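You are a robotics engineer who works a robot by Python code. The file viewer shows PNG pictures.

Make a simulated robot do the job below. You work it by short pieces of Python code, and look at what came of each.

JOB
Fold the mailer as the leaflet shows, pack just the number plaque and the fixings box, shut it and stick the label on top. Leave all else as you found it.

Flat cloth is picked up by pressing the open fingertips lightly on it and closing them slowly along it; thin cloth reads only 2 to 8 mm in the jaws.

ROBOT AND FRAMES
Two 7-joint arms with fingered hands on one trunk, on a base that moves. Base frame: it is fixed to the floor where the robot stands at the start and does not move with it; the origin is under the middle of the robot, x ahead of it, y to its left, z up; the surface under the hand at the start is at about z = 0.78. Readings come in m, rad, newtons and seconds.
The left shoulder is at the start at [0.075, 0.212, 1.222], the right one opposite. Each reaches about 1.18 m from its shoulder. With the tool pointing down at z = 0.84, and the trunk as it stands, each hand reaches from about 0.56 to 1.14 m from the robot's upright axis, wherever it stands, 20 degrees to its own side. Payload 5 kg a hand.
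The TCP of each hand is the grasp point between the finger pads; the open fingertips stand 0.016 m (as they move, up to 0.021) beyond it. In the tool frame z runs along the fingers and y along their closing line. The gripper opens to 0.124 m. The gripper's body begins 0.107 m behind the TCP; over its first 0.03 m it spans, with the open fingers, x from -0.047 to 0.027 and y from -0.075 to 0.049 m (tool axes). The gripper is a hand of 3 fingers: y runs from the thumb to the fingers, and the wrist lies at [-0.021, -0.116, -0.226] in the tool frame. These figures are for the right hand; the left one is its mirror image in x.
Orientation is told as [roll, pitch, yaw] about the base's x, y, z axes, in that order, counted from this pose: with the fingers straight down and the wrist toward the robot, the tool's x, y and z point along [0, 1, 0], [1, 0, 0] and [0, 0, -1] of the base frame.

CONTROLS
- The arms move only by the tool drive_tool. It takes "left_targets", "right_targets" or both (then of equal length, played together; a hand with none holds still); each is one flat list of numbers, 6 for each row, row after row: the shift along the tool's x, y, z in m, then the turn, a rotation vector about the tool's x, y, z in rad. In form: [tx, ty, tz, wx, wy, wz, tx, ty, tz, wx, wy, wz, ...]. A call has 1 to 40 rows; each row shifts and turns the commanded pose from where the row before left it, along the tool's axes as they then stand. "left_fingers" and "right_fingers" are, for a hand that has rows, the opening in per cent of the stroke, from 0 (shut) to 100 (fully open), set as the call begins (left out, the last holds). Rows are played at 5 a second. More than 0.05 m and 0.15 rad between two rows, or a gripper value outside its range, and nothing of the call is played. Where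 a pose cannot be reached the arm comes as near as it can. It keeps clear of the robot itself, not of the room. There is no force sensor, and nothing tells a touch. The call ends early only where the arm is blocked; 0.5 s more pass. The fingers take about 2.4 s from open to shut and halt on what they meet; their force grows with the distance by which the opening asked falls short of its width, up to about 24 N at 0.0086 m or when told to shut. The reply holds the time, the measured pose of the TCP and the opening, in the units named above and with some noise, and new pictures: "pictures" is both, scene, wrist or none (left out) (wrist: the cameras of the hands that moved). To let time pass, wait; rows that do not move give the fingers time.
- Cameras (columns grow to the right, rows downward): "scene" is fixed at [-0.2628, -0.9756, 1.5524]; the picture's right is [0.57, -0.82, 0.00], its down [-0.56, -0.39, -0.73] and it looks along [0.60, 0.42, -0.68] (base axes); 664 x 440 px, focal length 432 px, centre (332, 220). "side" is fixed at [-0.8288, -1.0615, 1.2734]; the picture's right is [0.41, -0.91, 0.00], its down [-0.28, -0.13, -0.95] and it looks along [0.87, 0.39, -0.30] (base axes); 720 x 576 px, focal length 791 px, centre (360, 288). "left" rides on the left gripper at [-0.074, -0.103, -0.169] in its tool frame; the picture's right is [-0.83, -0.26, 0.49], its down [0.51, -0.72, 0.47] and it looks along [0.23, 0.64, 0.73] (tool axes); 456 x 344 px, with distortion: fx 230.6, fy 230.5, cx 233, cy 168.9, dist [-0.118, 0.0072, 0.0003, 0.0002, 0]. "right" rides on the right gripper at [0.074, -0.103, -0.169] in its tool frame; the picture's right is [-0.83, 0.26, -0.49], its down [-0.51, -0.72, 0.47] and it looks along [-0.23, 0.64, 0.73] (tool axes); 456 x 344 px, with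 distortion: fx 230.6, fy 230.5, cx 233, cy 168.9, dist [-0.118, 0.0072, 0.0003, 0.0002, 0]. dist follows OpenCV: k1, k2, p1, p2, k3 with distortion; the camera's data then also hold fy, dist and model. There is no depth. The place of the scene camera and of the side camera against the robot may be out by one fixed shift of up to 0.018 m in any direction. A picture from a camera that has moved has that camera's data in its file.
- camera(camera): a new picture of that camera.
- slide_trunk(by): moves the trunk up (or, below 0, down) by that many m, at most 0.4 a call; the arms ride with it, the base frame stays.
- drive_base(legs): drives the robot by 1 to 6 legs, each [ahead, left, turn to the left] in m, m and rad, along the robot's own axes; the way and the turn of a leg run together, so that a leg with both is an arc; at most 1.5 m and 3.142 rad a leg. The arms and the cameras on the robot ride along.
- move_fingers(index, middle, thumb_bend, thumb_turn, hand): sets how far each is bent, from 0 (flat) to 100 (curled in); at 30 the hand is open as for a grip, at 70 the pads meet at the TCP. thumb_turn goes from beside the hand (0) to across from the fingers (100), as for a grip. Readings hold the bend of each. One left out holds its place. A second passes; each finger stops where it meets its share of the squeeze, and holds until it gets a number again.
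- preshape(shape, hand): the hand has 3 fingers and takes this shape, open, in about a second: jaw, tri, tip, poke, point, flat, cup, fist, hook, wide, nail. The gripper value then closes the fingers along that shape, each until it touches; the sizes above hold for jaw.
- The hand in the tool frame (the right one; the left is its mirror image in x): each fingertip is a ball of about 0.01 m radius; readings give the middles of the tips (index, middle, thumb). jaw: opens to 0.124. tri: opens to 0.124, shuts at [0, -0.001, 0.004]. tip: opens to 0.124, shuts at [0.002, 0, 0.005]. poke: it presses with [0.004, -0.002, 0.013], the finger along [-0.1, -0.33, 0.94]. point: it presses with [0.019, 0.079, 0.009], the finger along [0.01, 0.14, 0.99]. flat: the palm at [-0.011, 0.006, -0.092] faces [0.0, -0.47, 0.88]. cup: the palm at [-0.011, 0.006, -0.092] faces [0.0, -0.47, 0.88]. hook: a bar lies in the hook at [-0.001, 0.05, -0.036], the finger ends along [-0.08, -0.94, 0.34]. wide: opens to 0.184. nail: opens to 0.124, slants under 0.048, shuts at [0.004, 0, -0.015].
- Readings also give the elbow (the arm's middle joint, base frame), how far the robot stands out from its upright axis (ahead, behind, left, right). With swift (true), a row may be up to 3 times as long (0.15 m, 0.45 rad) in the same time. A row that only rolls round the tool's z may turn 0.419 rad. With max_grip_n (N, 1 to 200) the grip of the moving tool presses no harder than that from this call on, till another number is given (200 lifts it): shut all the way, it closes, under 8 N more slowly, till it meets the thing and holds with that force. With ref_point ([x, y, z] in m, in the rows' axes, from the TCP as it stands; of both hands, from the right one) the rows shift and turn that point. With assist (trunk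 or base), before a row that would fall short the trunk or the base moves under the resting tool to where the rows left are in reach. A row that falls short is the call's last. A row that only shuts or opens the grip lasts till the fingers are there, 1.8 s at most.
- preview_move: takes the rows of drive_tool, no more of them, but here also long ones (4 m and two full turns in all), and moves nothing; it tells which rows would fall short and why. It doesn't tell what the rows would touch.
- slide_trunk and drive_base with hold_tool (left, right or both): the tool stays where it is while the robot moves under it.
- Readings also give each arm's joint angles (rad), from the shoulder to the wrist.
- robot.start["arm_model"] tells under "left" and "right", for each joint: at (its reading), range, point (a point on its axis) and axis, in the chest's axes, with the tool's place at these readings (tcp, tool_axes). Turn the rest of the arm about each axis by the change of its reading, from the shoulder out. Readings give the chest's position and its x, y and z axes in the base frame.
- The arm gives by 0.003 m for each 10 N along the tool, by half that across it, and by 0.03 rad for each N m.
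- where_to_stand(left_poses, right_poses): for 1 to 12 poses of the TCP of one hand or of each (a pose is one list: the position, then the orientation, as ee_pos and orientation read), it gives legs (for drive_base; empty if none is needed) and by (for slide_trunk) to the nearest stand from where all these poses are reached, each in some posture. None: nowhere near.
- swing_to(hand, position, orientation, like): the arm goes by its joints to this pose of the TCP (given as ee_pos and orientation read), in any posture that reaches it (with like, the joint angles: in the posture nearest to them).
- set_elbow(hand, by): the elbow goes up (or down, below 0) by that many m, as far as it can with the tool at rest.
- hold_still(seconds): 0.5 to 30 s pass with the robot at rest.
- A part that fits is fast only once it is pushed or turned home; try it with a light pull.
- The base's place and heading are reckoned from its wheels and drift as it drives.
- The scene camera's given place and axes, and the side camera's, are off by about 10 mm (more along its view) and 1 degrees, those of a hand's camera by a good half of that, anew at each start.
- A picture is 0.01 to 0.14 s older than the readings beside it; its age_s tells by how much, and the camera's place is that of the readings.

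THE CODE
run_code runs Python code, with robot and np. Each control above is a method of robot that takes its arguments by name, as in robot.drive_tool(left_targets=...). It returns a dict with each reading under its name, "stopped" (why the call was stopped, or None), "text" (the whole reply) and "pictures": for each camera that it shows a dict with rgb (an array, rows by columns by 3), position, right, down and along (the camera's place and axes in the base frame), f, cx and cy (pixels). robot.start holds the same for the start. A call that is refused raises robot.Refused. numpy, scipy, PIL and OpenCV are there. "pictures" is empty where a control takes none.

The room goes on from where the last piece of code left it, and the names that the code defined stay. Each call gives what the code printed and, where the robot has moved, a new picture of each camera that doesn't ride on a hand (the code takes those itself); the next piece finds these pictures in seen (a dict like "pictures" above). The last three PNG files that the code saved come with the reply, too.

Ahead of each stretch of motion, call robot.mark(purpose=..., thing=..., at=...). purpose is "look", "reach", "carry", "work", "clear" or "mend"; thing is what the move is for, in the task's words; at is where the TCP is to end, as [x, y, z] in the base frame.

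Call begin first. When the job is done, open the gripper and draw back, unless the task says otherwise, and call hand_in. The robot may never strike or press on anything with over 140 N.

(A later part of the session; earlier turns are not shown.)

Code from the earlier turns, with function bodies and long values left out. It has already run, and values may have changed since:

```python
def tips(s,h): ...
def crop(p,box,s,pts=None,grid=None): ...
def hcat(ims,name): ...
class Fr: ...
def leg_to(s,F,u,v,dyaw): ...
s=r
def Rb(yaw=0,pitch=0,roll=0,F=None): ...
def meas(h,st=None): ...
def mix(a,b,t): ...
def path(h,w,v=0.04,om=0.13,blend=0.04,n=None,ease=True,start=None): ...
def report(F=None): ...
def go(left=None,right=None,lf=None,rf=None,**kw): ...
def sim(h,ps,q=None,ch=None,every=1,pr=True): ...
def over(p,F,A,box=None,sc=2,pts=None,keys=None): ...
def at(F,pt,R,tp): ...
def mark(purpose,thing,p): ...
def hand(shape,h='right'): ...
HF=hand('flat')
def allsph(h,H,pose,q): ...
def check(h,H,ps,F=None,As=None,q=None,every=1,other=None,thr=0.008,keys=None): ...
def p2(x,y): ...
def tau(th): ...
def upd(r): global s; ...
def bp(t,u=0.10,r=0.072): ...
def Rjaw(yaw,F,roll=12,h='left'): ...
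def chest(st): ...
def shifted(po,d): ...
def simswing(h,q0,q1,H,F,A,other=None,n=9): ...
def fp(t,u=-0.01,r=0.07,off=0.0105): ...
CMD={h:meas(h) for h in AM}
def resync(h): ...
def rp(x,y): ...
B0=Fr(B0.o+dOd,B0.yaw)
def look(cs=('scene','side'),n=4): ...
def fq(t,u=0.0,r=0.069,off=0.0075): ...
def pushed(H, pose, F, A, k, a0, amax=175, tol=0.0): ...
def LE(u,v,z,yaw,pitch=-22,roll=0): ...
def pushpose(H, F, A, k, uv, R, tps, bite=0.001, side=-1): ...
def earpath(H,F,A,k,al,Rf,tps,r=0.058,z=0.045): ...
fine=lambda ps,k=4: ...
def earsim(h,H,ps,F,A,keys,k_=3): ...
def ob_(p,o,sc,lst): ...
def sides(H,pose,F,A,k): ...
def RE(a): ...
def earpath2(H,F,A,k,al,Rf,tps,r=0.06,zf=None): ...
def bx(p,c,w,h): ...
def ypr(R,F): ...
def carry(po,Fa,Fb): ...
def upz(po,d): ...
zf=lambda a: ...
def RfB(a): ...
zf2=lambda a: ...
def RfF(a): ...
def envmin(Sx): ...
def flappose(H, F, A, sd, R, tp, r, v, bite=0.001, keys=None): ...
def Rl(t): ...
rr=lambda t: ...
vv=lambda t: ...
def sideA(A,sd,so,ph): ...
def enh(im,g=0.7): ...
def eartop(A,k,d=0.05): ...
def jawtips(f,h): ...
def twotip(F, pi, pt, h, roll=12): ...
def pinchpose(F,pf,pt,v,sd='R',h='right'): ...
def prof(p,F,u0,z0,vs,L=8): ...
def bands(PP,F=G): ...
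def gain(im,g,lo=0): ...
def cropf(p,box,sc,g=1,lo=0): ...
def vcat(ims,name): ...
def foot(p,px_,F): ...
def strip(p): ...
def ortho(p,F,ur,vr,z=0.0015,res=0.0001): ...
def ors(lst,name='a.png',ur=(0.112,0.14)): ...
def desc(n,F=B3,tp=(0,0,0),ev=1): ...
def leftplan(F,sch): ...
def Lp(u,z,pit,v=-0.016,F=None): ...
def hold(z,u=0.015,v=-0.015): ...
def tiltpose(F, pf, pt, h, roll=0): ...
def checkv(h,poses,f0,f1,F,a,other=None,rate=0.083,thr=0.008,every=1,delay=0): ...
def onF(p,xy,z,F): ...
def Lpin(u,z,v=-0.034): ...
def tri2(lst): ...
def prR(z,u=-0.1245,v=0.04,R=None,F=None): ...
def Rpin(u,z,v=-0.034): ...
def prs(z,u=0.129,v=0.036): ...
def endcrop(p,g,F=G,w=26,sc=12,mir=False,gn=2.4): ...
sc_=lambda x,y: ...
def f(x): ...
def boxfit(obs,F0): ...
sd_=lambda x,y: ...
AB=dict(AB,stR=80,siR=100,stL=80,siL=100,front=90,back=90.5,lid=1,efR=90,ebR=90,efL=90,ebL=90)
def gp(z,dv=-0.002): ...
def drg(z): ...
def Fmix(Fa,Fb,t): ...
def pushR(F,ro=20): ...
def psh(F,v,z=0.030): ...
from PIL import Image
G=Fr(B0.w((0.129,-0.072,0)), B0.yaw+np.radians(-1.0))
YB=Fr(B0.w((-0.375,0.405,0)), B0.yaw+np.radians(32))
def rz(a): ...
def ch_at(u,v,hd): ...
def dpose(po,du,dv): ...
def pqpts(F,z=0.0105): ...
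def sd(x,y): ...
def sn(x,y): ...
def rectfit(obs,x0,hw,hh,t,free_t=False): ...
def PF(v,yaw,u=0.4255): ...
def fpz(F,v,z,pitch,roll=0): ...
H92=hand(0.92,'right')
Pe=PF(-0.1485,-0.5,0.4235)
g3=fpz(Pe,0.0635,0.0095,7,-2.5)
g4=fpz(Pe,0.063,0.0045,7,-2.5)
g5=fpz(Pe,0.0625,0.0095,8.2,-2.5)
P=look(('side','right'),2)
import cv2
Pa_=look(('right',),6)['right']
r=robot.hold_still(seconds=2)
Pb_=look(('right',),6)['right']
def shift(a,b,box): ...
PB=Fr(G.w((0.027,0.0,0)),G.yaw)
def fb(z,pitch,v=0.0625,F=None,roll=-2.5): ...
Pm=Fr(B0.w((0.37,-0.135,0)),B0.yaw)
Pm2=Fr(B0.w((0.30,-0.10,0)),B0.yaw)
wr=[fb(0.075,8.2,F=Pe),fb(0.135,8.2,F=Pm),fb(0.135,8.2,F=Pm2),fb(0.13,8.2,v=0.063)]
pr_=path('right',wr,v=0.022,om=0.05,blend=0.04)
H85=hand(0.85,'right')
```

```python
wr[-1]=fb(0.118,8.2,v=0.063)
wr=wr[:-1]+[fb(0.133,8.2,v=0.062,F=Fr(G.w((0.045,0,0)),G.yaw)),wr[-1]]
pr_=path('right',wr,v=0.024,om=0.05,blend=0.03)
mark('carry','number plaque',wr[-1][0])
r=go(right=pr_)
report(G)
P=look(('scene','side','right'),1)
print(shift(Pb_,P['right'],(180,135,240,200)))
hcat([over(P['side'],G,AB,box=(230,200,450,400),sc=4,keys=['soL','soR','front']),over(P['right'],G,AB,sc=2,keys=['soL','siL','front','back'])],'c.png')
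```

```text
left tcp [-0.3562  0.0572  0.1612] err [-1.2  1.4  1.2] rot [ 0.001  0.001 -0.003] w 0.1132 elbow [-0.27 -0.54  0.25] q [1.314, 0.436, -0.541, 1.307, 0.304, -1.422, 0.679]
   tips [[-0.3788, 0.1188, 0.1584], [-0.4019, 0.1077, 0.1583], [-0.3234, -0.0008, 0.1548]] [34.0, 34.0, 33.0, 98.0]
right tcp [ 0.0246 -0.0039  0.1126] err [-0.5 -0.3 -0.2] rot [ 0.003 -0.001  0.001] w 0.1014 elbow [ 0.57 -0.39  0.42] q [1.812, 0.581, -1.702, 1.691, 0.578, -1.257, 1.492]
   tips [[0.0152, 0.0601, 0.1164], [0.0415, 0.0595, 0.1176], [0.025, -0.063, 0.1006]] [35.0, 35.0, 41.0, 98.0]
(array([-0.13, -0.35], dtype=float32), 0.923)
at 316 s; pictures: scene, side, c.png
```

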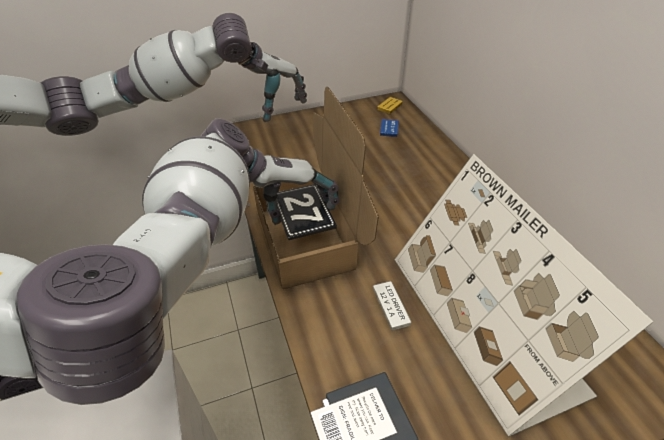

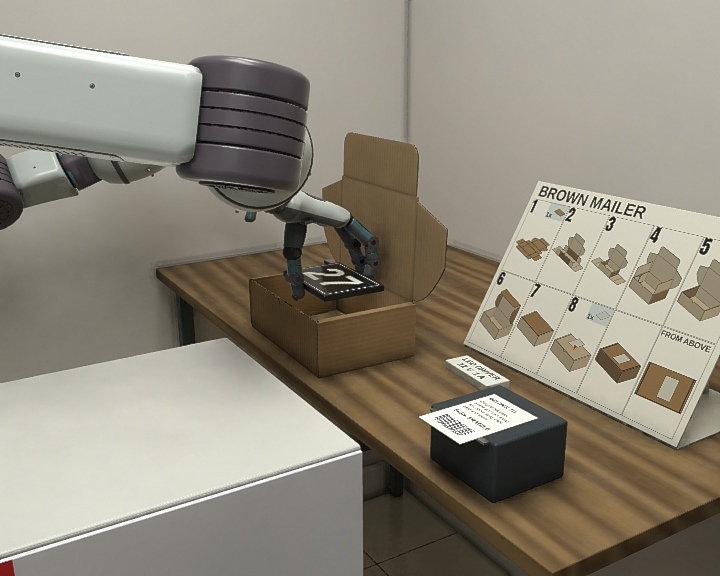

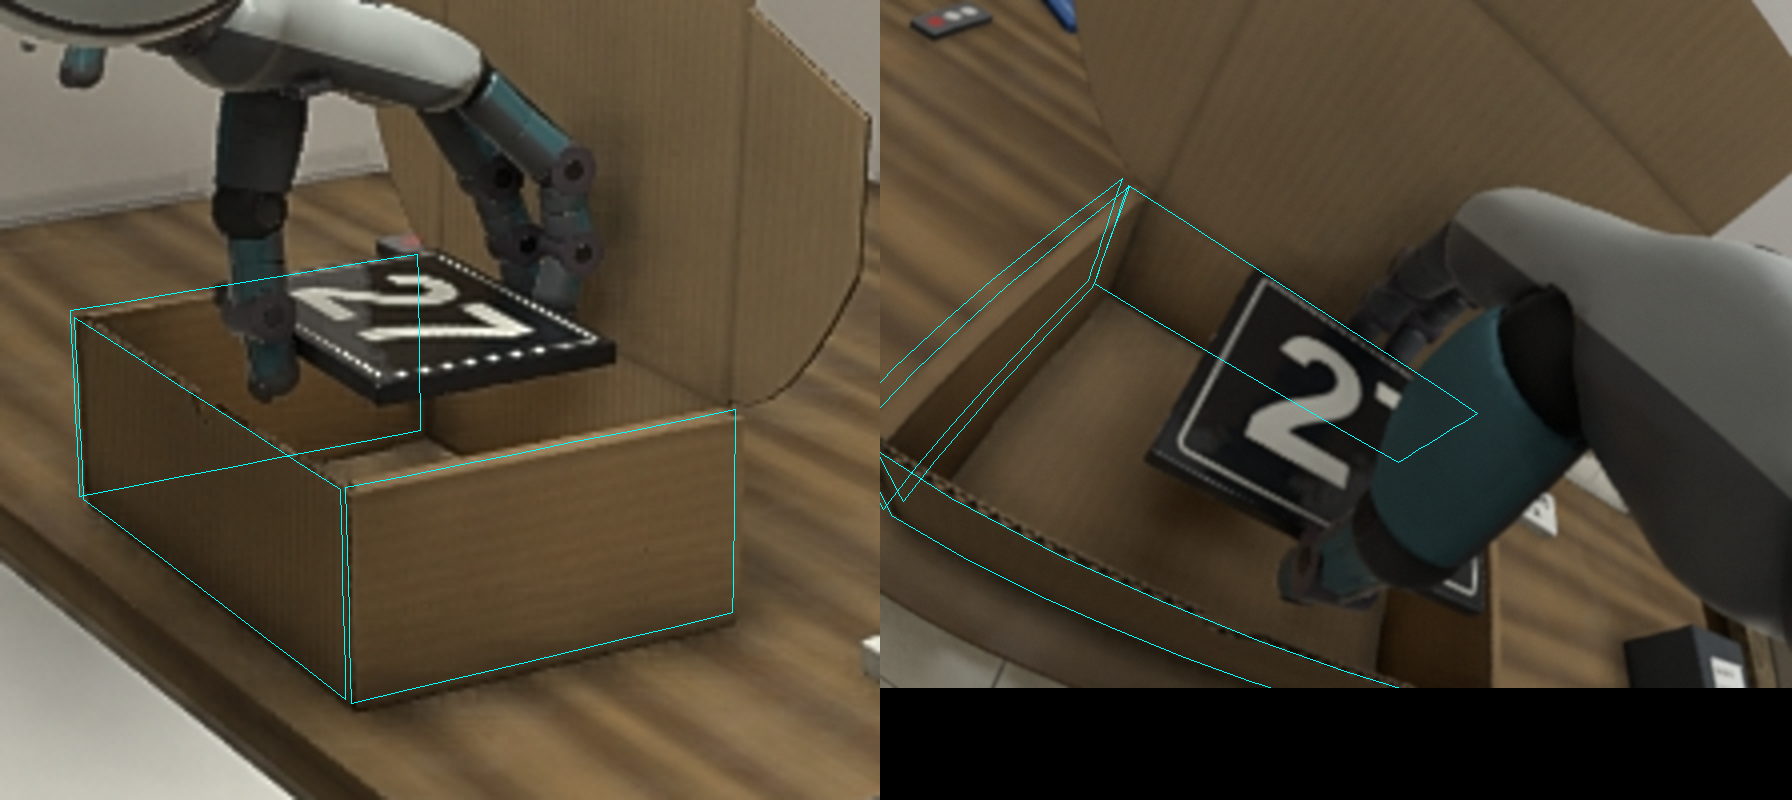

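```python
wr=[fb(0.075,4,v=0.062),fb(0.035,1,v=0.0615,roll=-2),fb(0.0135,0.3,v=0.0615,roll=-1.5)]
pr_=path('right',wr,v=0.014,om=0.04,blend=0.01)
check('right',H85,pr_[2::3]+pr_[-1:],G,AB,thr=0.012,keys=['front','back','lid','siR'])
check('right',H92,pr_[-1:],G,AB,thr=0.012,keys=['front','back','lid','siR'])
mark('carry','number plaque',wr[-1][0])
r=go(right=pr_)
report(G)
P=look(('scene','side','right'),1)
hcat([over(P['scene'],G,AB,box=(220,120,400,300),sc=4.5,keys=['soL','soR','front']),over(P['right'],G,AB,sc=2,keys=['soL','siL','front','back'])],'c.png')
```

```text
0  m0.78 q [ 1.8  0.6 -1.7  1.6  0.6 -1.2  1.5] el [ 0.56 -0.39  0.41] {'front': (11, 29, 'in'), 'lid': (11, 6, 'in')}
1  m0.83 q [ 1.7  0.5 -1.7  1.6  0.7 -1.2  1.4] el [ 0.55 -0.39  0.39] {'front': (10, 29, 'in'), 'back': (9, 4, 'in'), 'lid': (9, 3, 'in')}
2  m0.85 q [ 1.7  0.5 -1.7  1.5  0.7 -1.1  1.4] el [ 0.54 -0.39  0.38] {'table': (3, 9), 'front': (10, 29, 'in'), 'back': (7, 3, 'in')}
3  m0.85 q [ 1.7  0.5 -1.7  1.5  0.7 -1.1  1.4] el [ 0.54 -0.39  0.38] {'table': (3, 9), 'front': (10, 29, 'in'), 'back': (7, 3, 'in')}
0  m0.84 q [ 1.7  0.5 -1.7  1.5  0.7 -1.1  1.4] el [ 0.54 -0.39  0.38] {'table': (3, 9), 'front': (5, 29, 'in'), 'back': (5, 3, 'in')}
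left tcp [-0.3562  0.0571  0.1614] err [-1.2  1.3  1.4] rot [ 0.001  0.001 -0.003] w 0.1132 elbow [-0.27 -0.54  0.25] q [1.312, 0.436, -0.541, 1.306, 0.304, -1.419, 0.681]
   tips [[-0.3788, 0.1187, 0.1586], [-0.4019, 0.1076, 0.1585], [-0.3233, -0.0009, 0.155]] [34.0, 34.0, 33.0, 98.0]
right tcp [ 0.0242 -0.0056  0.0175] err [-0.9 -0.5 -0.1] rot [0.006 0.    0.002] w 0.1013 elbow [ 0.54 -0.39  0.38] q [1.719, 0.532, -1.726, 1.534, 0.654, -1.134, 1.443]
   tips [[0.0147, 0.0583, 0.0129], [0.0401, 0.0579, 0.014], [0.0246, -0.0659, 0.0135]] [35.0, 35.0, 41.0, 98.0]
at 318 s; pictures: scene, side, c.png
```

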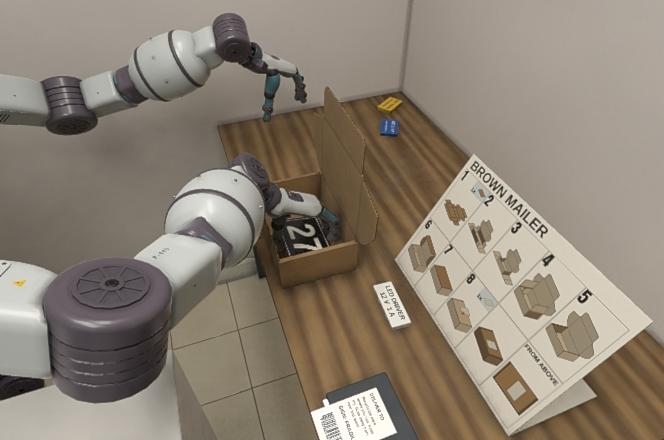

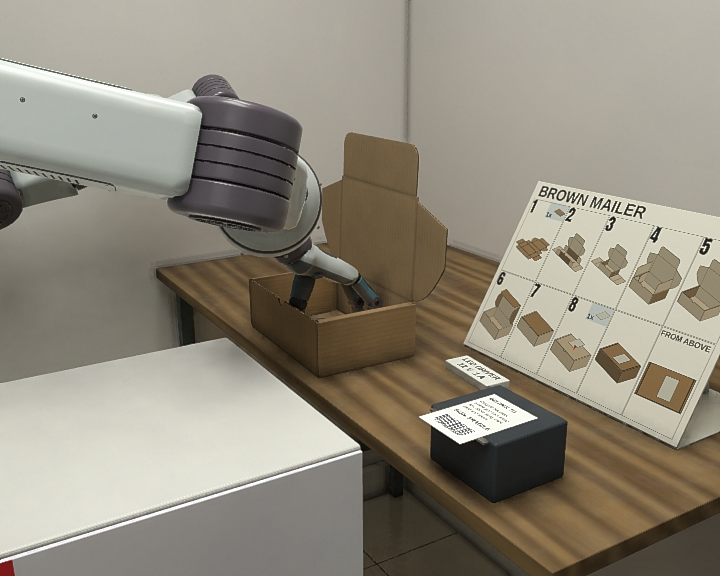

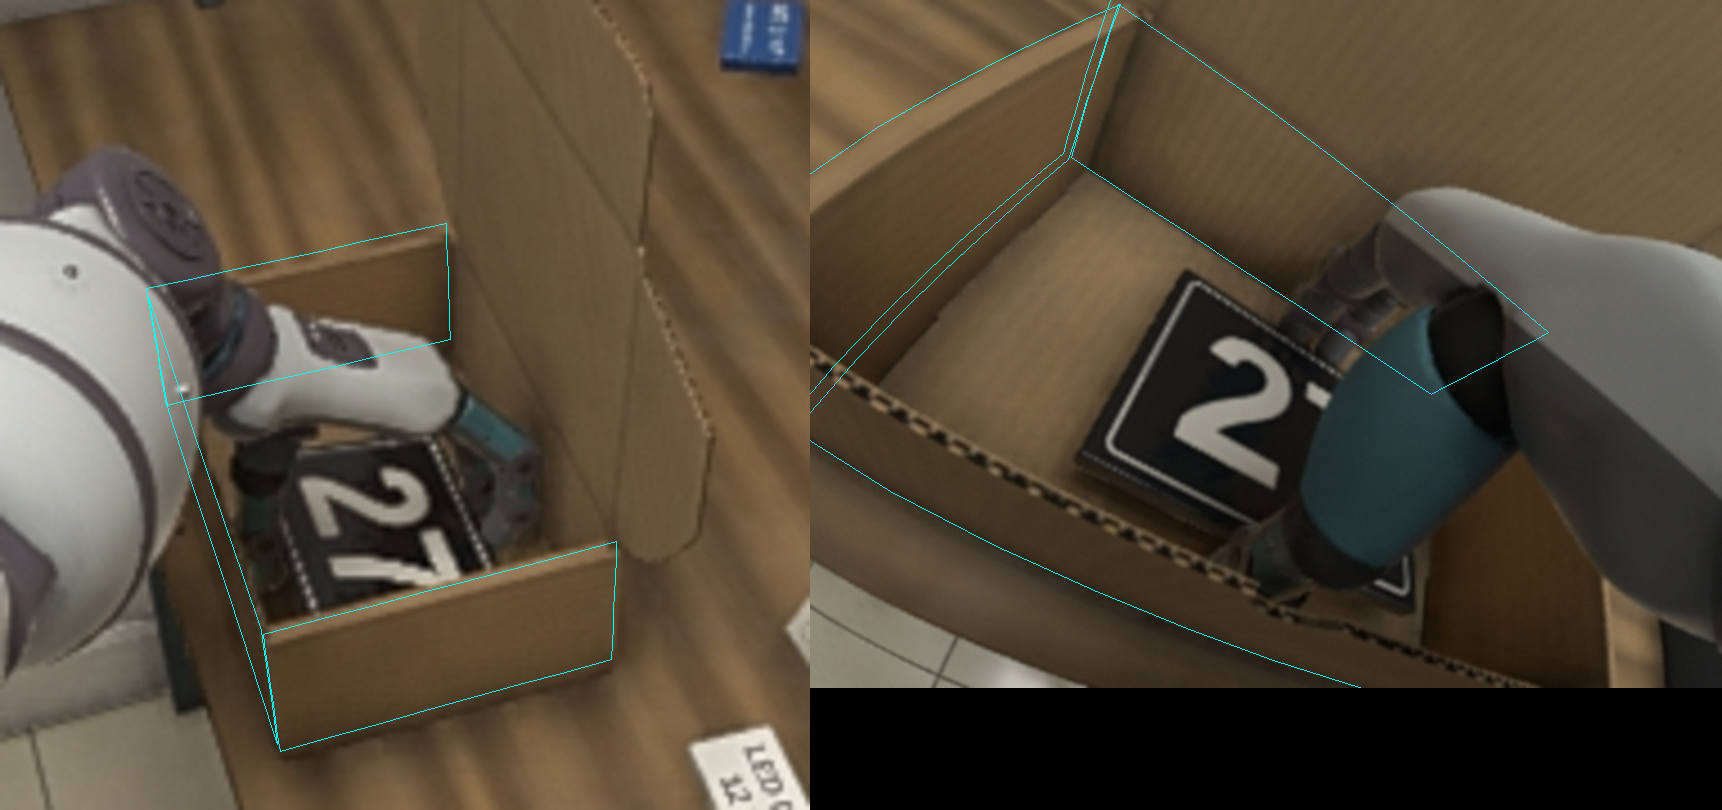

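```python
g6=shifted(CMD['right'],G.v*0.004+np.array([0,0,0.0005]))
mark('clear','number plaque',g6[0])
r=go(right=[mix(CMD['right'],g6,t) for t in (0.2,0.5,0.8,1.0)],rf=92)
report(G)
P=look(('scene','side','right'),1)
hcat([crop(P['scene'],(220,120,400,300),4.5),crop(P['right'],(0,0,456,344),2)],'c.png')
print(type(HF), np.array(HF).shape if not isinstance(HF,tuple) else [np.array(x).shape for x in HF])
print(np.round(HF,3) if not isinstance(HF,tuple) else [np.round(x,3) for x in HF])
```

```text
left tcp [-0.3562  0.0569  0.1615] err [-1.2  1.   1.5] rot [ 0.001  0.001 -0.003] w 0.1132 elbow [-0.27 -0.54  0.25] q [1.312, 0.436, -0.541, 1.306, 0.304, -1.419, 0.681]
   tips [[-0.3788, 0.1184, 0.1587], [-0.4019, 0.1073, 0.1586], [-0.3234, -0.0012, 0.1551]] [34.0, 34.0, 33.0, 98.0]
right tcp [ 0.0271 -0.0024  0.0182] err [ 1.9 -1.3  0.1] rot [-0.     0.003  0.003] w 0.1168 elbow [ 0.54 -0.39  0.38] q [1.719, 0.532, -1.723, 1.524, 0.665, -1.126, 1.431]
   tips [[0.0182, 0.0608, 0.0129], [0.0417, 0.0676, 0.0129], [0.0274, -0.07, 0.0149]] [33.0, 31.0, 34.0, 98.0]
<class 'numpy.ndarray'> (49, 4)
[[-0.014  0.038 -0.099  0.012]
 [-0.014  0.056 -0.087  0.012]
 [-0.014  0.075 -0.076  0.012]
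 [-0.014  0.094 -0.064  0.012]
 [-0.014  0.102 -0.056  0.012]
 [-0.015  0.11  -0.048  0.012]
 [-0.015  0.119 -0.04   0.012]
 [-0.015  0.123 -0.035  0.011]
 [-0.015  0.127 -0.029  0.011]
 [-0.015  0.131 -0.024  0.01 ]
 [ 0.013  0.03  -0.092  0.012]
 [ 0.013  0.045 -0.082  0.012]
 [ 0.014  0.061 -0.073  0.012]
 [ 0.014  0.076 -0.063  0.012]
 [ 0.014  0.085 -0.056  0.012]
 [ 0.015  0.094 -0.05   0.011]
 [ 0.015  0.103 -0.043  0.011]
 [ 0.015  0.108 -0.039  0.011]
 [ 0.016  0.114 -0.035  0.011]
 [ 0.016  0.119 -0.031  0.01 ]
 [ 0.008 -0.04  -0.125  0.02 ]
 [ 0.017 -0.024 -0.115  0.018]
 [ 0.027 -0.009 -0.105  0.017]
 [ 0.036  0.007 -0.095  0.015]
 [ 0.04   0.019 -0.088  0.014]
 [ 0.043  0.032 -0.08   0.014]
 [ 0.047  0.044 -0.073  0.013]
 [ 0.048  0.052 -0.068  0.012]
 [ 0.049  0.061 -0.063  0.012]
 [ 0.05   0.069 -0.057  0.012]
 [-0.021  0.03  -0.1    0.016]
 [-0.021  0.013 -0.11   0.017]
 [-0.021 -0.003 -0.12   0.019]
 [-0.021 -0.02  -0.13   0.02 ]
 [-0.021 -0.03  -0.137  0.023]
 [-0.021 -0.04  -0.143  0.027]
 [-0.021 -0.05  -0.15   0.03 ]
 [ 0.008  0.025 -0.097  0.016]
 [ 0.007  0.01  -0.106  0.017]
 [ 0.006 -0.005 -0.116  0.019]
 [ 0.005 -0.02  -0.125  0.02 ]
 [ 0.002 -0.028 -0.13   0.022]
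 [-0.002 -0.037 -0.135  0.023]
 [-0.005 -0.045 -0.14   0.025]
 [-0.021 -0.07  -0.165  0.042]
 [-0.021 -0.09  -0.19   0.042]
 [-0.021 -0.116 -0.226  0.062]
 [ 0.074 -0.103 -0.169  0.018]
 [ 0.04  -0.09  -0.172  0.008]]
at 320 s; pictures: scene, side, c.png
```

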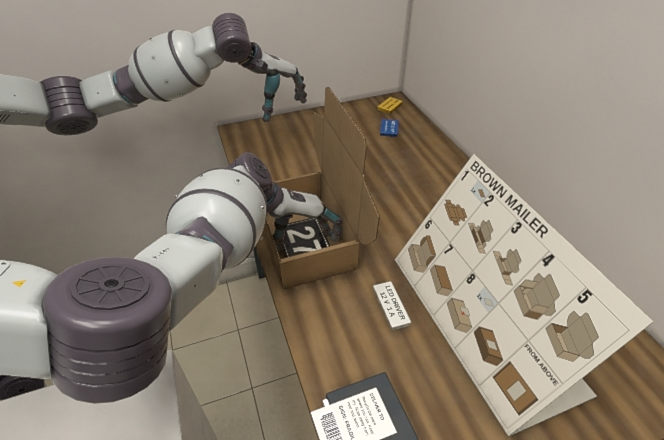

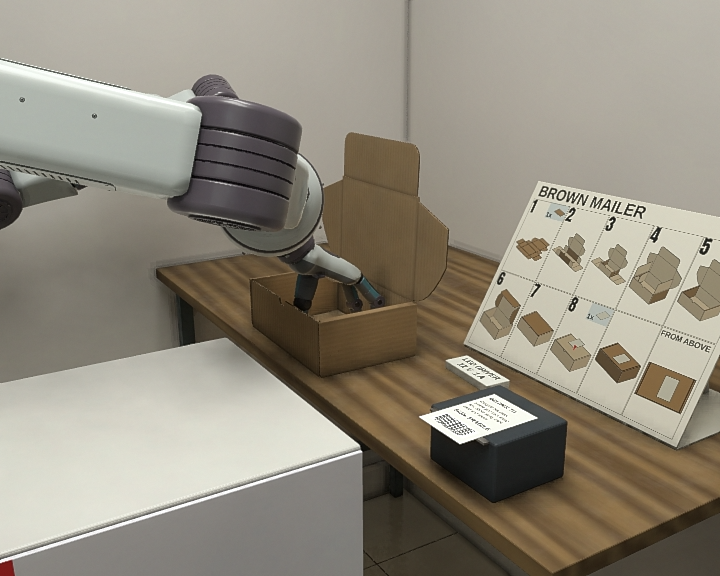

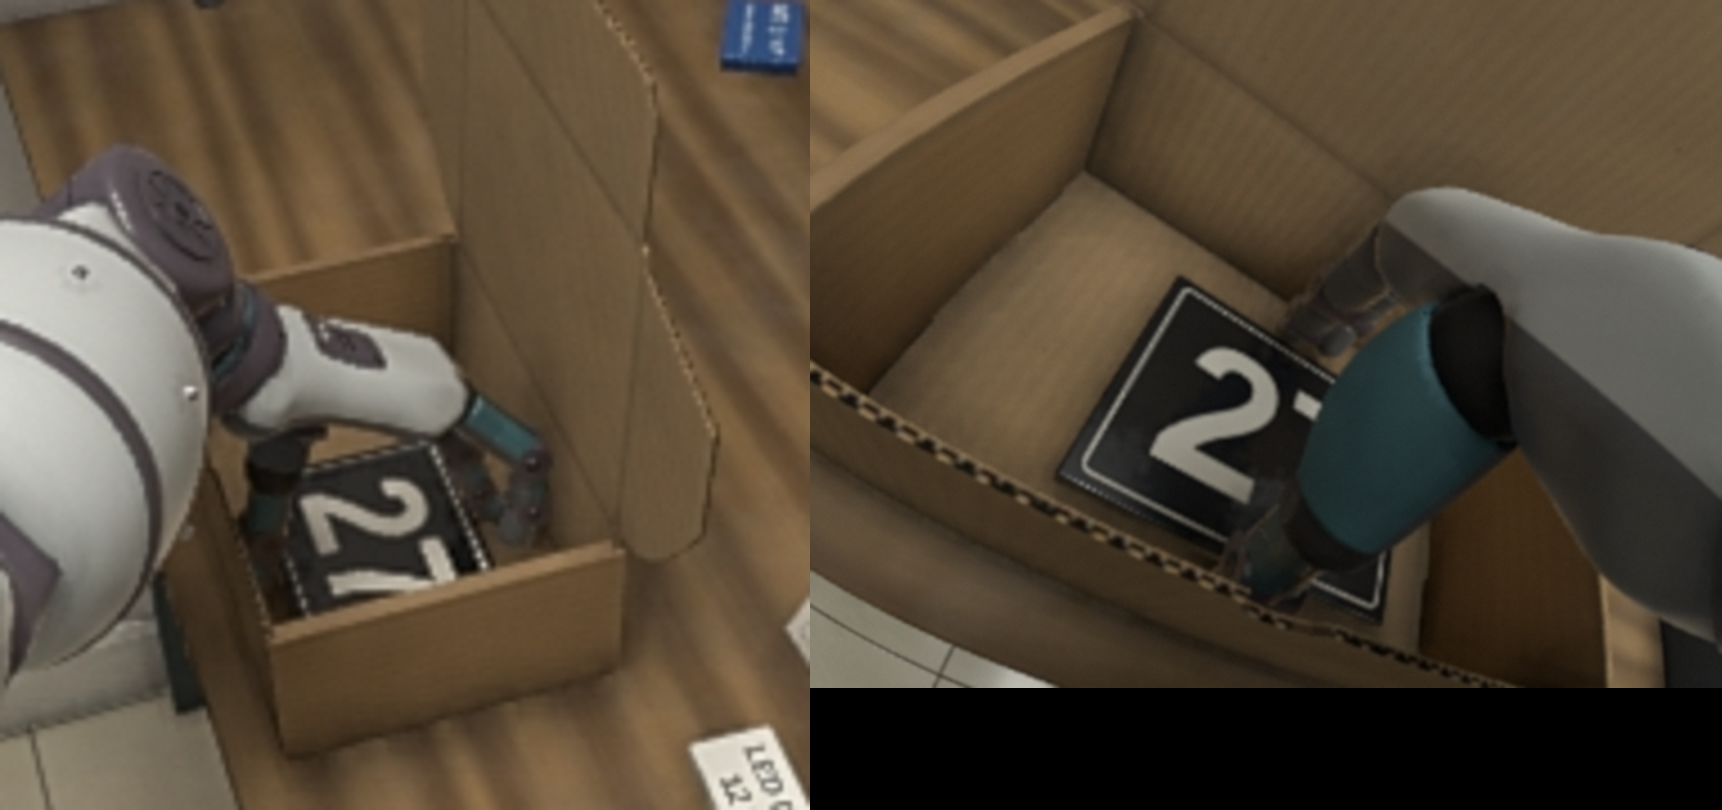

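```python
f_t=np.array([0,0.75,0.66]); f_t/=np.linalg.norm(f_t); n_t=np.array([0,-f_t[2],f_t[1]])
def Rflat(h,yin,pd,F,tw=0):
    sg=1 if h=='right' else -1
    y=np.radians(yin); p=np.radians(pd)
    n=np.array([-sg*np.cos(y),-np.sin(y),0]); f=np.array([-sg*np.sin(y)*np.cos(p),np.cos(y)*np.cos(p),-np.sin(p)])
    if tw:
        t=np.radians(tw); b=np.cross(f,n)*(-sg)
        n=n*np.cos(t)+b*np.sin(t)
    Wm=np.c_[np.cross(f,n),f,n]; Tm=np.c_[np.cross(f_t,n_t),f_t,n_t]
    return F.M@Wm@Tm.T
tipR=np.array([0.0,0.125,-0.0275]); 
qr=np.array(s['right_joint angles']); ql=np.array(s['left_joint angles']); ch0=chest(s)
for h,q0 in (('right',qr),('left',ql)):
  sg=1 if h=='right' else -1
  for yin,pd in ((25,35),(15,20),(15,35),(10,10),(15,50)):
    po=at(G,(sg*0.213,0.11,0.19),Rflat(h,yin,pd,G),tipR)
    po2=at(G,(sg*0.095,0.045,0.19),Rflat(h,yin,pd,G),tipR)
    ps=path(h,[at(G,(sg*0.22,-0.08,0.2),mix(CMD[h],po,0.5)[1],(0,0,0)),po,po2],v=0.04,om=0.14)
    print(h,yin,pd,ypr(po[1],G),len(ps))
    sim(h,ps,every=100)
```

```text
right 25 35 [-22.1 -25.5  65.2] 16
0 e0.000 q [ 1.72  0.59 -1.7   1.58  0.68 -1.12  1.46] marg 0.86 el [ 0.57 -0.4   0.38] wr [ 0.19 -0.2   0.26]
15 e0.000 q [ 1.52  0.93 -1.31  1.97  0.69 -0.73  2.44] marg 0.55 el [ 0.71 -0.5   0.36] wr [ 0.32 -0.28  0.35]
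right 15 20 [-28.1 -14.9  76.5] 17
0 e0.000 q [ 1.72  0.59 -1.7   1.58  0.66 -1.11  1.47] marg 0.86 el [ 0.57 -0.4   0.38] wr [ 0.19 -0.2   0.26]
16 e0.000 q [ 1.22  0.83 -1.12  2.    0.04 -0.8   2.77] marg 0.23 el [ 0.68 -0.52  0.27] wr [ 0.29 -0.32  0.28]
right 15 35 [-32.1 -25.5  65.2] 17
0 e0.000 q [ 1.72  0.59 -1.7   1.58  0.67 -1.12  1.47] marg 0.86 el [ 0.57 -0.4   0.38] wr [ 0.19 -0.2   0.26]
16 e0.000 q [ 1.5   0.85 -1.29  1.98  0.5  -0.93  2.68] marg 0.33 el [ 0.68 -0.48  0.35] wr [ 0.28 -0.29  0.35]
right 10 10 [-31.8  -7.5  83.4] 17
0 e0.000 q [ 1.72  0.6  -1.7   1.59  0.65 -1.11  1.48] marg 0.86 el [ 0.57 -0.4   0.38] wr [ 0.19 -0.2   0.26]
16 e0.000 q [ 1.08  0.75 -1.05  1.96 -0.34 -0.82  2.91] marg 0.09 el [ 0.65 -0.55  0.21] wr [ 0.26 -0.34  0.22]
right 15 50 [-38.9 -35.1  51.8] 16
0 e0.000 q [ 1.73  0.58 -1.7   1.58  0.69 -1.13  1.46] marg 0.87 el [ 0.57 -0.4   0.38] wr [ 0.19 -0.2   0.26]
15 e0.000 q [ 1.69  0.81 -1.37  1.88  0.92 -1.05  2.54] marg 0.46 el [ 0.66 -0.44  0.4 ] wr [ 0.27 -0.24  0.41]
left 25 35 [ 22.1 -25.5 -65.2] 14
0 e0.000 q [ 1.28  0.44 -0.51  1.37  0.34 -1.45  0.72] marg 0.55 el [-0.27 -0.55  0.23] wr [-0.18 -0.15  0.39]
13 e0.000 q [ 0.91  0.09 -0.16  1.8   0.69 -1.41  1.26] marg 0.49 el [-0.1  -0.63  0.09] wr [-0.07 -0.27  0.35]
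left 15 20 [ 28.1 -14.9 -76.5] 14
0 e0.000 q [ 1.26  0.45 -0.5   1.39  0.34 -1.44  0.73] marg 0.57 el [-0.27 -0.56  0.23] wr [-0.19 -0.15  0.39]
13 e0.000 q [ 0.73  0.02 -0.16  1.87  0.55 -1.04  1.24] marg 0.42 el [-0.06 -0.7   0.05] wr [-0.04 -0.32  0.28]
left 15 35 [ 32.1 -25.5 -65.2] 14
0 e0.000 q [ 1.27  0.44 -0.51  1.38  0.33 -1.45  0.73] marg 0.55 el [-0.27 -0.55  0.23] wr [-0.18 -0.15  0.39]
13 e0.000 q [ 0.88  0.03 -0.2   1.85  0.48 -1.37  1.43] marg 0.44 el [-0.08 -0.64  0.08] wr [-0.03 -0.29  0.35]
left 10 10 [ 31.8  -7.5 -83.4] 15
0 e0.000 q [ 1.26  0.45 -0.5   1.39  0.34 -1.43  0.73] marg 0.58 el [-0.27 -0.56  0.23] wr [-0.19 -0.15  0.38]
14 e0.000 q [ 0.64 -0.04 -0.16  1.85  0.53 -0.77  1.14] marg 0.36 el [-0.03 -0.73  0.04] wr [-0.01 -0.33  0.22]
left 15 50 [ 38.9 -35.1 -51.8] 14
0 e0.000 q [ 1.28  0.44 -0.51  1.37  0.33 -1.47  0.73] marg 0.54 el [-0.27 -0.55  0.24] wr [-0.18 -0.14  0.39]
13 e0.000 q [ 1.05  0.02 -0.23  1.74  0.47 -1.66  1.53] marg 0.35 el [-0.08 -0.57  0.13] wr [-0.01 -0.24  0.41]
at 320 s; pictures: none, as the robot has not moved
```

```python
c0=CMD['right']
wr=[shifted(c0,-G.v*0.002+np.array([0,0,0.015])),
    at(G,(0.027,-0.002,0.075),Rb(0,3,0,G),(0,0,0)),
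    at(G,(0.035,-0.008,0.135),Rb(0,5,2,G),(0,0,0)),
    at(B0,(0.27,-0.13,0.22),Rb(-2,5,12,B0),(0,0,0)),
    at(B0,(0.43,-0.19,0.29),Rb(-5,5,25,B0),(0,0,0))]
pr_=path('right',wr[:3],v=0.025,om=0.1,blend=0.01,ease=False)
pr_=path('right',wr,v=0.035,om=0.12,blend=0.025)
print(len(pr_)); qe=check('right',H92,pr_,G,AB,thr=0.012,every=1)
qe=sim('right',pr_,every=100); print(qe)
leg=leg_to(s,B0,0.12,-0.555,0); print(leg, s['robot x, y, heading'])
```

```text
14
0  m0.85 q [ 1.7  0.5 -1.7  1.6  0.7 -1.1  1.4] el [ 0.55 -0.39  0.39] {'front': (8, 29, 'in'), 'back': (3, 3, 'in'), 'lid': (3, 3, 'in')}
1  m0.84 q [ 1.8  0.6 -1.7  1.6  0.7 -1.2  1.4] el [ 0.56 -0.39  0.4 ] {'front': (8, 29, 'in'), 'back': (4, 6, 'in'), 'lid': (4, 6, 'in')}
2  m0.82 q [ 1.8  0.6 -1.7  1.7  0.7 -1.2  1.5] el [ 0.58 -0.39  0.42] {'front': (9, 29, 'in'), 'lid': (10, 6, 'in')}
3  m0.78 q [ 1.8  0.7 -1.7  1.7  0.7 -1.2  1.5] el [ 0.6  -0.4   0.43] {}
4  m0.70 q [ 1.8  0.7 -1.6  1.8  0.7 -1.2  1.5] el [ 0.63 -0.42  0.44] {}
5  m0.64 q [ 1.9  0.8 -1.6  1.9  0.7 -1.1  1.5] el [ 0.66 -0.44  0.45] {}
6  m0.58 q [ 1.9  0.9 -1.6  1.9  0.8 -1.1  1.4] el [ 0.69 -0.46  0.45] {}
7  m0.53 q [ 1.9  1.  -1.6  2.   0.8 -1.1  1.4] el [ 0.72 -0.49  0.46] {}
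8  m0.49 q [ 1.9  1.1 -1.6  2.   0.8 -1.   1.4] el [ 0.75 -0.52  0.47] {}
9  m0.45 q [ 1.9  1.2 -1.6  2.1  0.9 -1.   1.4] el [ 0.77 -0.55  0.47] {}
10  m0.43 q [ 1.9  1.2 -1.5  2.1  0.9 -0.9  1.4] el [ 0.8  -0.58  0.48] {}
11  m0.41 q [ 1.9  1.3 -1.5  2.1  1.  -0.9  1.3] el [ 0.82 -0.61  0.48] {}
12  m0.40 q [ 1.9  1.4 -1.5  2.1  1.  -0.8  1.3] el [ 0.83 -0.64  0.49] {}
13  m0.40 q [ 1.9  1.4 -1.5  2.1  1.1 -0.8  1.2] el [ 0.83 -0.66  0.49] {}
0 e0.000 q [ 1.74  0.54 -1.71  1.55  0.68 -1.15  1.43] marg 0.85 el [ 0.55 -0.39  0.39] wr [ 0.17 -0.19  0.26]
13 e0.000 q [ 1.9   1.41 -1.53  2.11  1.08 -0.81  1.24] marg 0.40 el [ 0.83 -0.66  0.49] wr [ 0.53 -0.33  0.47]
[ 1.89744672  1.41266217 -1.52507731  2.11392856  1.07904581 -0.81041724
  1.23964111]
[0.3636481283467233, 0.04221583585327941, -0.12685428177369734] [-0.4509, -0.049, -0.467]
at 320 s; pictures: none, as the robot has not moved
```

```python
wr[-1]=at(B0,(0.41,-0.18,0.31),Rb(-5,5,25,B0),(0,0,0))
wr[-2]=at(B0,(0.26,-0.125,0.225),Rb(-2,5,12,B0),(0,0,0))
pa=path('right',wr[:2],v=0.018,om=0.1,blend=0.005,ease=False)
pb=path('right',wr[2:],v=0.04,om=0.12,blend=0.03,start=wr[1],ease=False)
pb=pb[:-1]+[mix(pb[-2],pb[-1],0.7),pb[-1]]
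print(len(pa),len(pb))
mark('clear','number plaque',wr[-1][0])
r=go(right=pa+pb)
report(B0)
Hs=allsph('right',H92,meas('right'),np.array(s['right_joint angles']))
L=np.array([B0.l(x[:3]) for x in Hs]); print('right min u',(L[:30,0]-Hs[:30,3]).min(),'min z',(L[:,2]-Hs[:,3])[:49].min(),'max v',(L[:,1]+Hs[:,3]).max())
Hs=allsph('left',hand(0.9,'left'),meas('left'),np.array(s['left_joint angles']))
L=np.array([B0.l(x[:3]) for x in Hs]); print('left min u',(L[:,0]-Hs[:,3]).min(),'max u(hand)',(L[:49,0]+Hs[:49,3]).max(),'min z',(L[:,2]-Hs[:,3]).min(),'max v',(L[:,1]+Hs[:,3]).max())
P=look(('scene','side'),3)
hcat([over(P['scene'],G,AB,box=(220,70,420,300),sc=4,keys=['soL','soR','front','lid']),over(P['side'],G,AB,box=(230,120,470,390),sc=3.4,keys=['soL','soR','front','lid'])],'c.png')
```

```text
4 11
left tcp [-0.2264 -0.0087  0.161 ] err [-1.4  1.3  1. ] rot [ 0.001  0.001 -0.003] w 0.1132 elbow [-0.27 -0.54  0.25] q [1.306, 0.436, -0.543, 1.3, 0.302, -1.414, 0.681]
   tips [[-0.2479, 0.0533, 0.1582], [-0.2712, 0.0426, 0.1581], [-0.1945, -0.0673, 0.1546]] [34.0, 34.0, 33.0, 98.0]
right tcp [ 0.4096 -0.1784  0.3116] err [-0.4  1.6  1.6] rot [ 0.001 -0.     0.002] w 0.1153 elbow [ 0.83 -0.64  0.49] q [1.871, 1.363, -1.457, 2.1, 1.086, -0.864, 1.255]
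   tips [[0.4055, -0.1157, 0.3141], [0.4272, -0.112, 0.3063], [0.4026, -0.2451, 0.303]] [34.0, 33.0, 34.0, 98.0]
right min u 0.3925085248265909 min z 0.2932507085896365 max v -0.094020656877181
left min u -0.3547275768058147 max u(hand) -0.09200979215143108 min z 0.1459295378512368 max v 0.06295674099031127
at 323 s; pictures: scene, side, c.png
```

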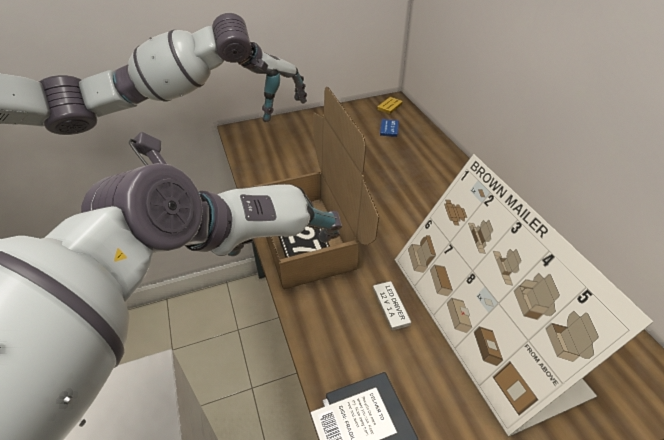

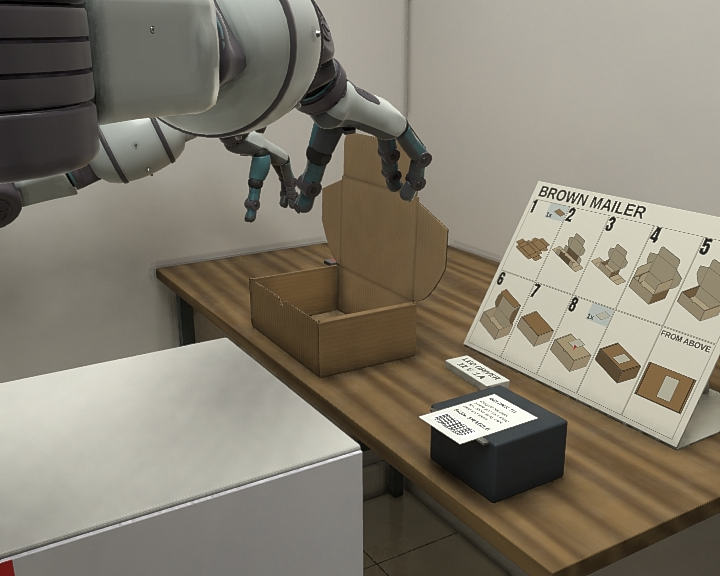

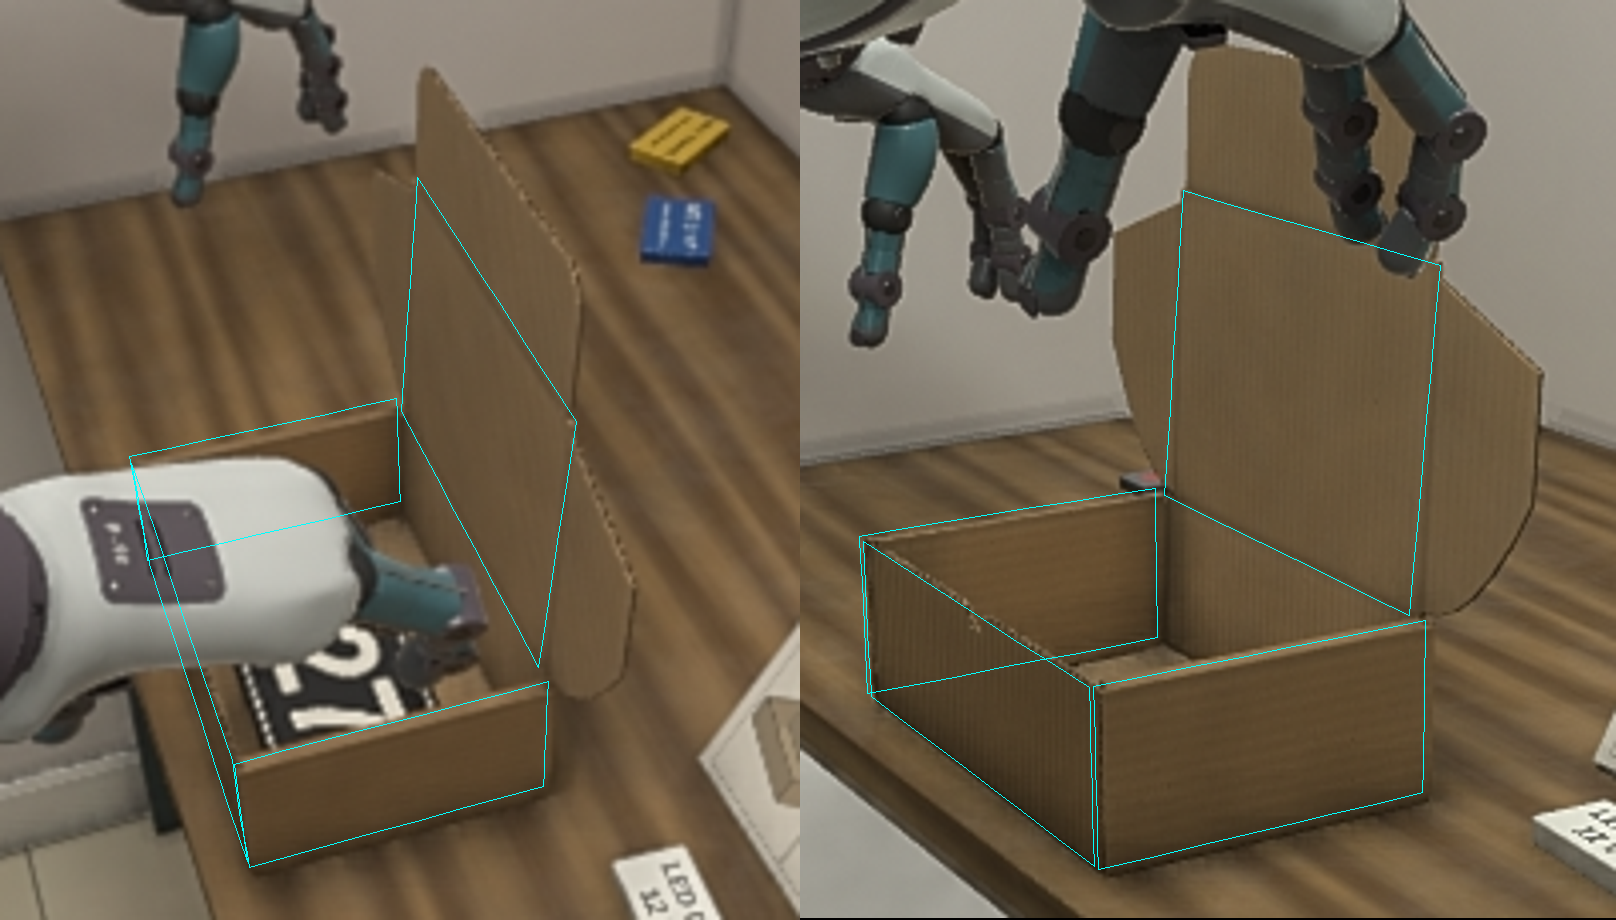

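```python
Pref=look(('scene','side','left','right'),6); sref=dict(s)
mark('reach','fixings box',dpose(meas('left'),-0.066,0.36)[0])
r=robot.drive_base(legs=[[0.366,0.018,0]]); upd(r)
print(r['stopped'], s['robot x, y, heading'], B0.l(np.array(list(s['robot x, y, heading'][:2])+[0.78])), np.degrees(s['robot x, y, heading'][2]-B0.yaw))
resync('left'); resync('right')
report(B0)
P=look(('scene','side','left'),4)
def ybpts(F,z=0.016): return [F.w((a*0.0262,b*0.0433,z)) for a in (-1,1) for b in (-1,1)]
hcat([crop(P['left'],(0,0,456,344),3,ybpts(YB))],'c.png')
```

```text
None [-0.0979, -0.2004, -0.464] [ 0.11309125 -0.53771933  0.        ] 7.440102297335428
left tcp [-0.2938  0.3659  0.162 ] err [0. 0. 0.] rot [0. 0. 0.] w 0.1132 elbow [-0.33 -0.17  0.25] q [1.306, 0.436, -0.543, 1.3, 0.302, -1.414, 0.681]
   tips [[-0.3153, 0.4279, 0.1592], [-0.3386, 0.4172, 0.1591], [-0.2619, 0.3073, 0.1556]] [34.0, 34.0, 33.0, 98.0]
right tcp [0.3417 0.1957 0.3114] err [0. 0. 0.] rot [0. 0. 0.] w 0.1153 elbow [ 0.76 -0.26  0.49] q [1.871, 1.361, -1.459, 2.098, 1.086, -0.866, 1.255]
   tips [[0.3376, 0.2584, 0.3139], [0.3593, 0.2621, 0.3061], [0.3348, 0.1289, 0.3028]] [34.0, 33.0, 34.0, 98.0]
at 326 s; pictures: scene, side, c.png
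```

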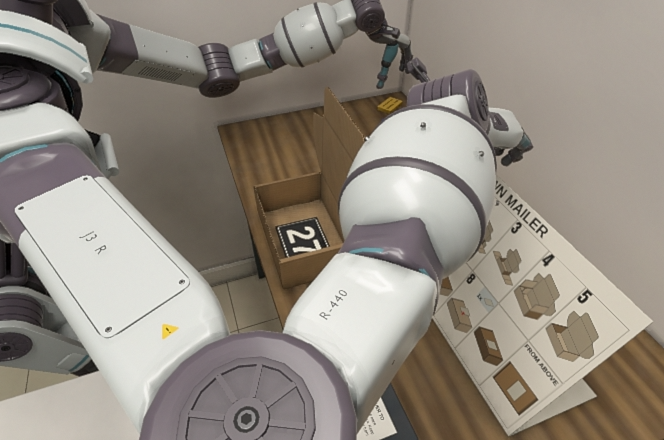

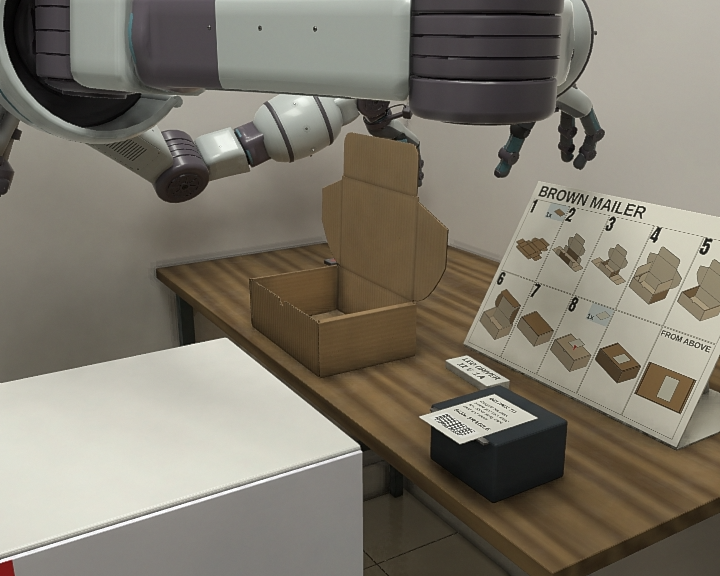

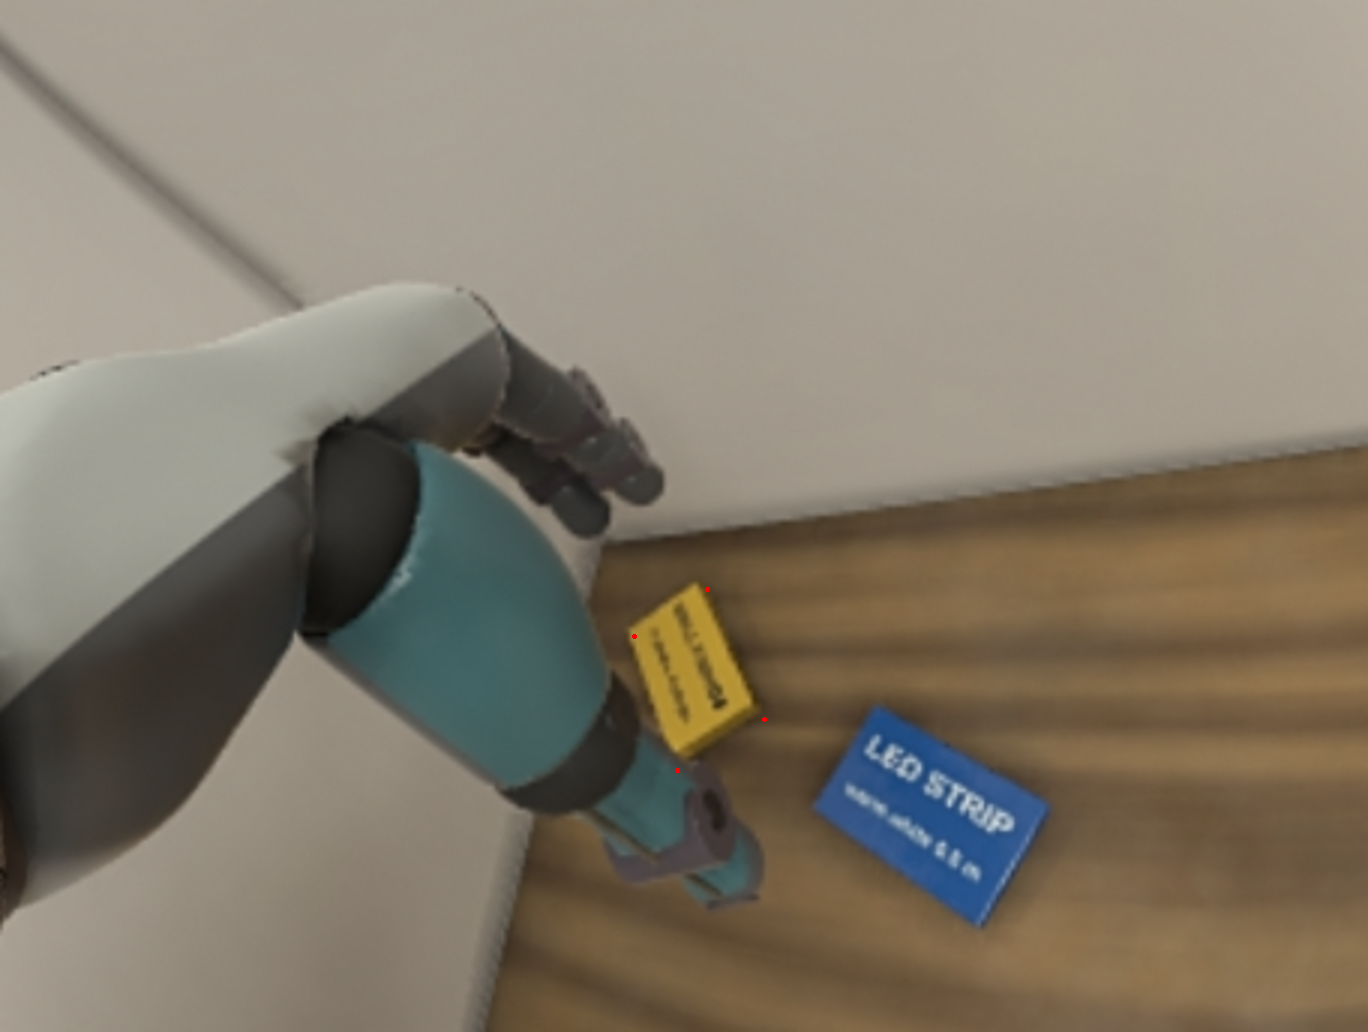

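```python
P=look(('left',),10)
pl_=P['left']
i1=cropf(pl_,(195,180,275,265),12)
o=ortho(pl_,B0,(-0.45,-0.31),(0.33,0.48),z=0.017,res=0.00015)
i2=Image.fromarray(np.uint8(np.clip(o,0,255))).rotate(57,expand=False)
hcat([i1,i2],'a.png')
tp=tips(s,'left'); print(tp)
hcat([crop(pl_,(170,130,290,320),5,list(tp))],'b.png')
```

```text
[[ 0.94209673 -0.38563161  0.939232  ]
 [ 0.94625425 -0.36033235  0.93908252]
 [ 0.81228977 -0.36240437  0.93559471]]
at 326 s; pictures: a.png, b.png
```

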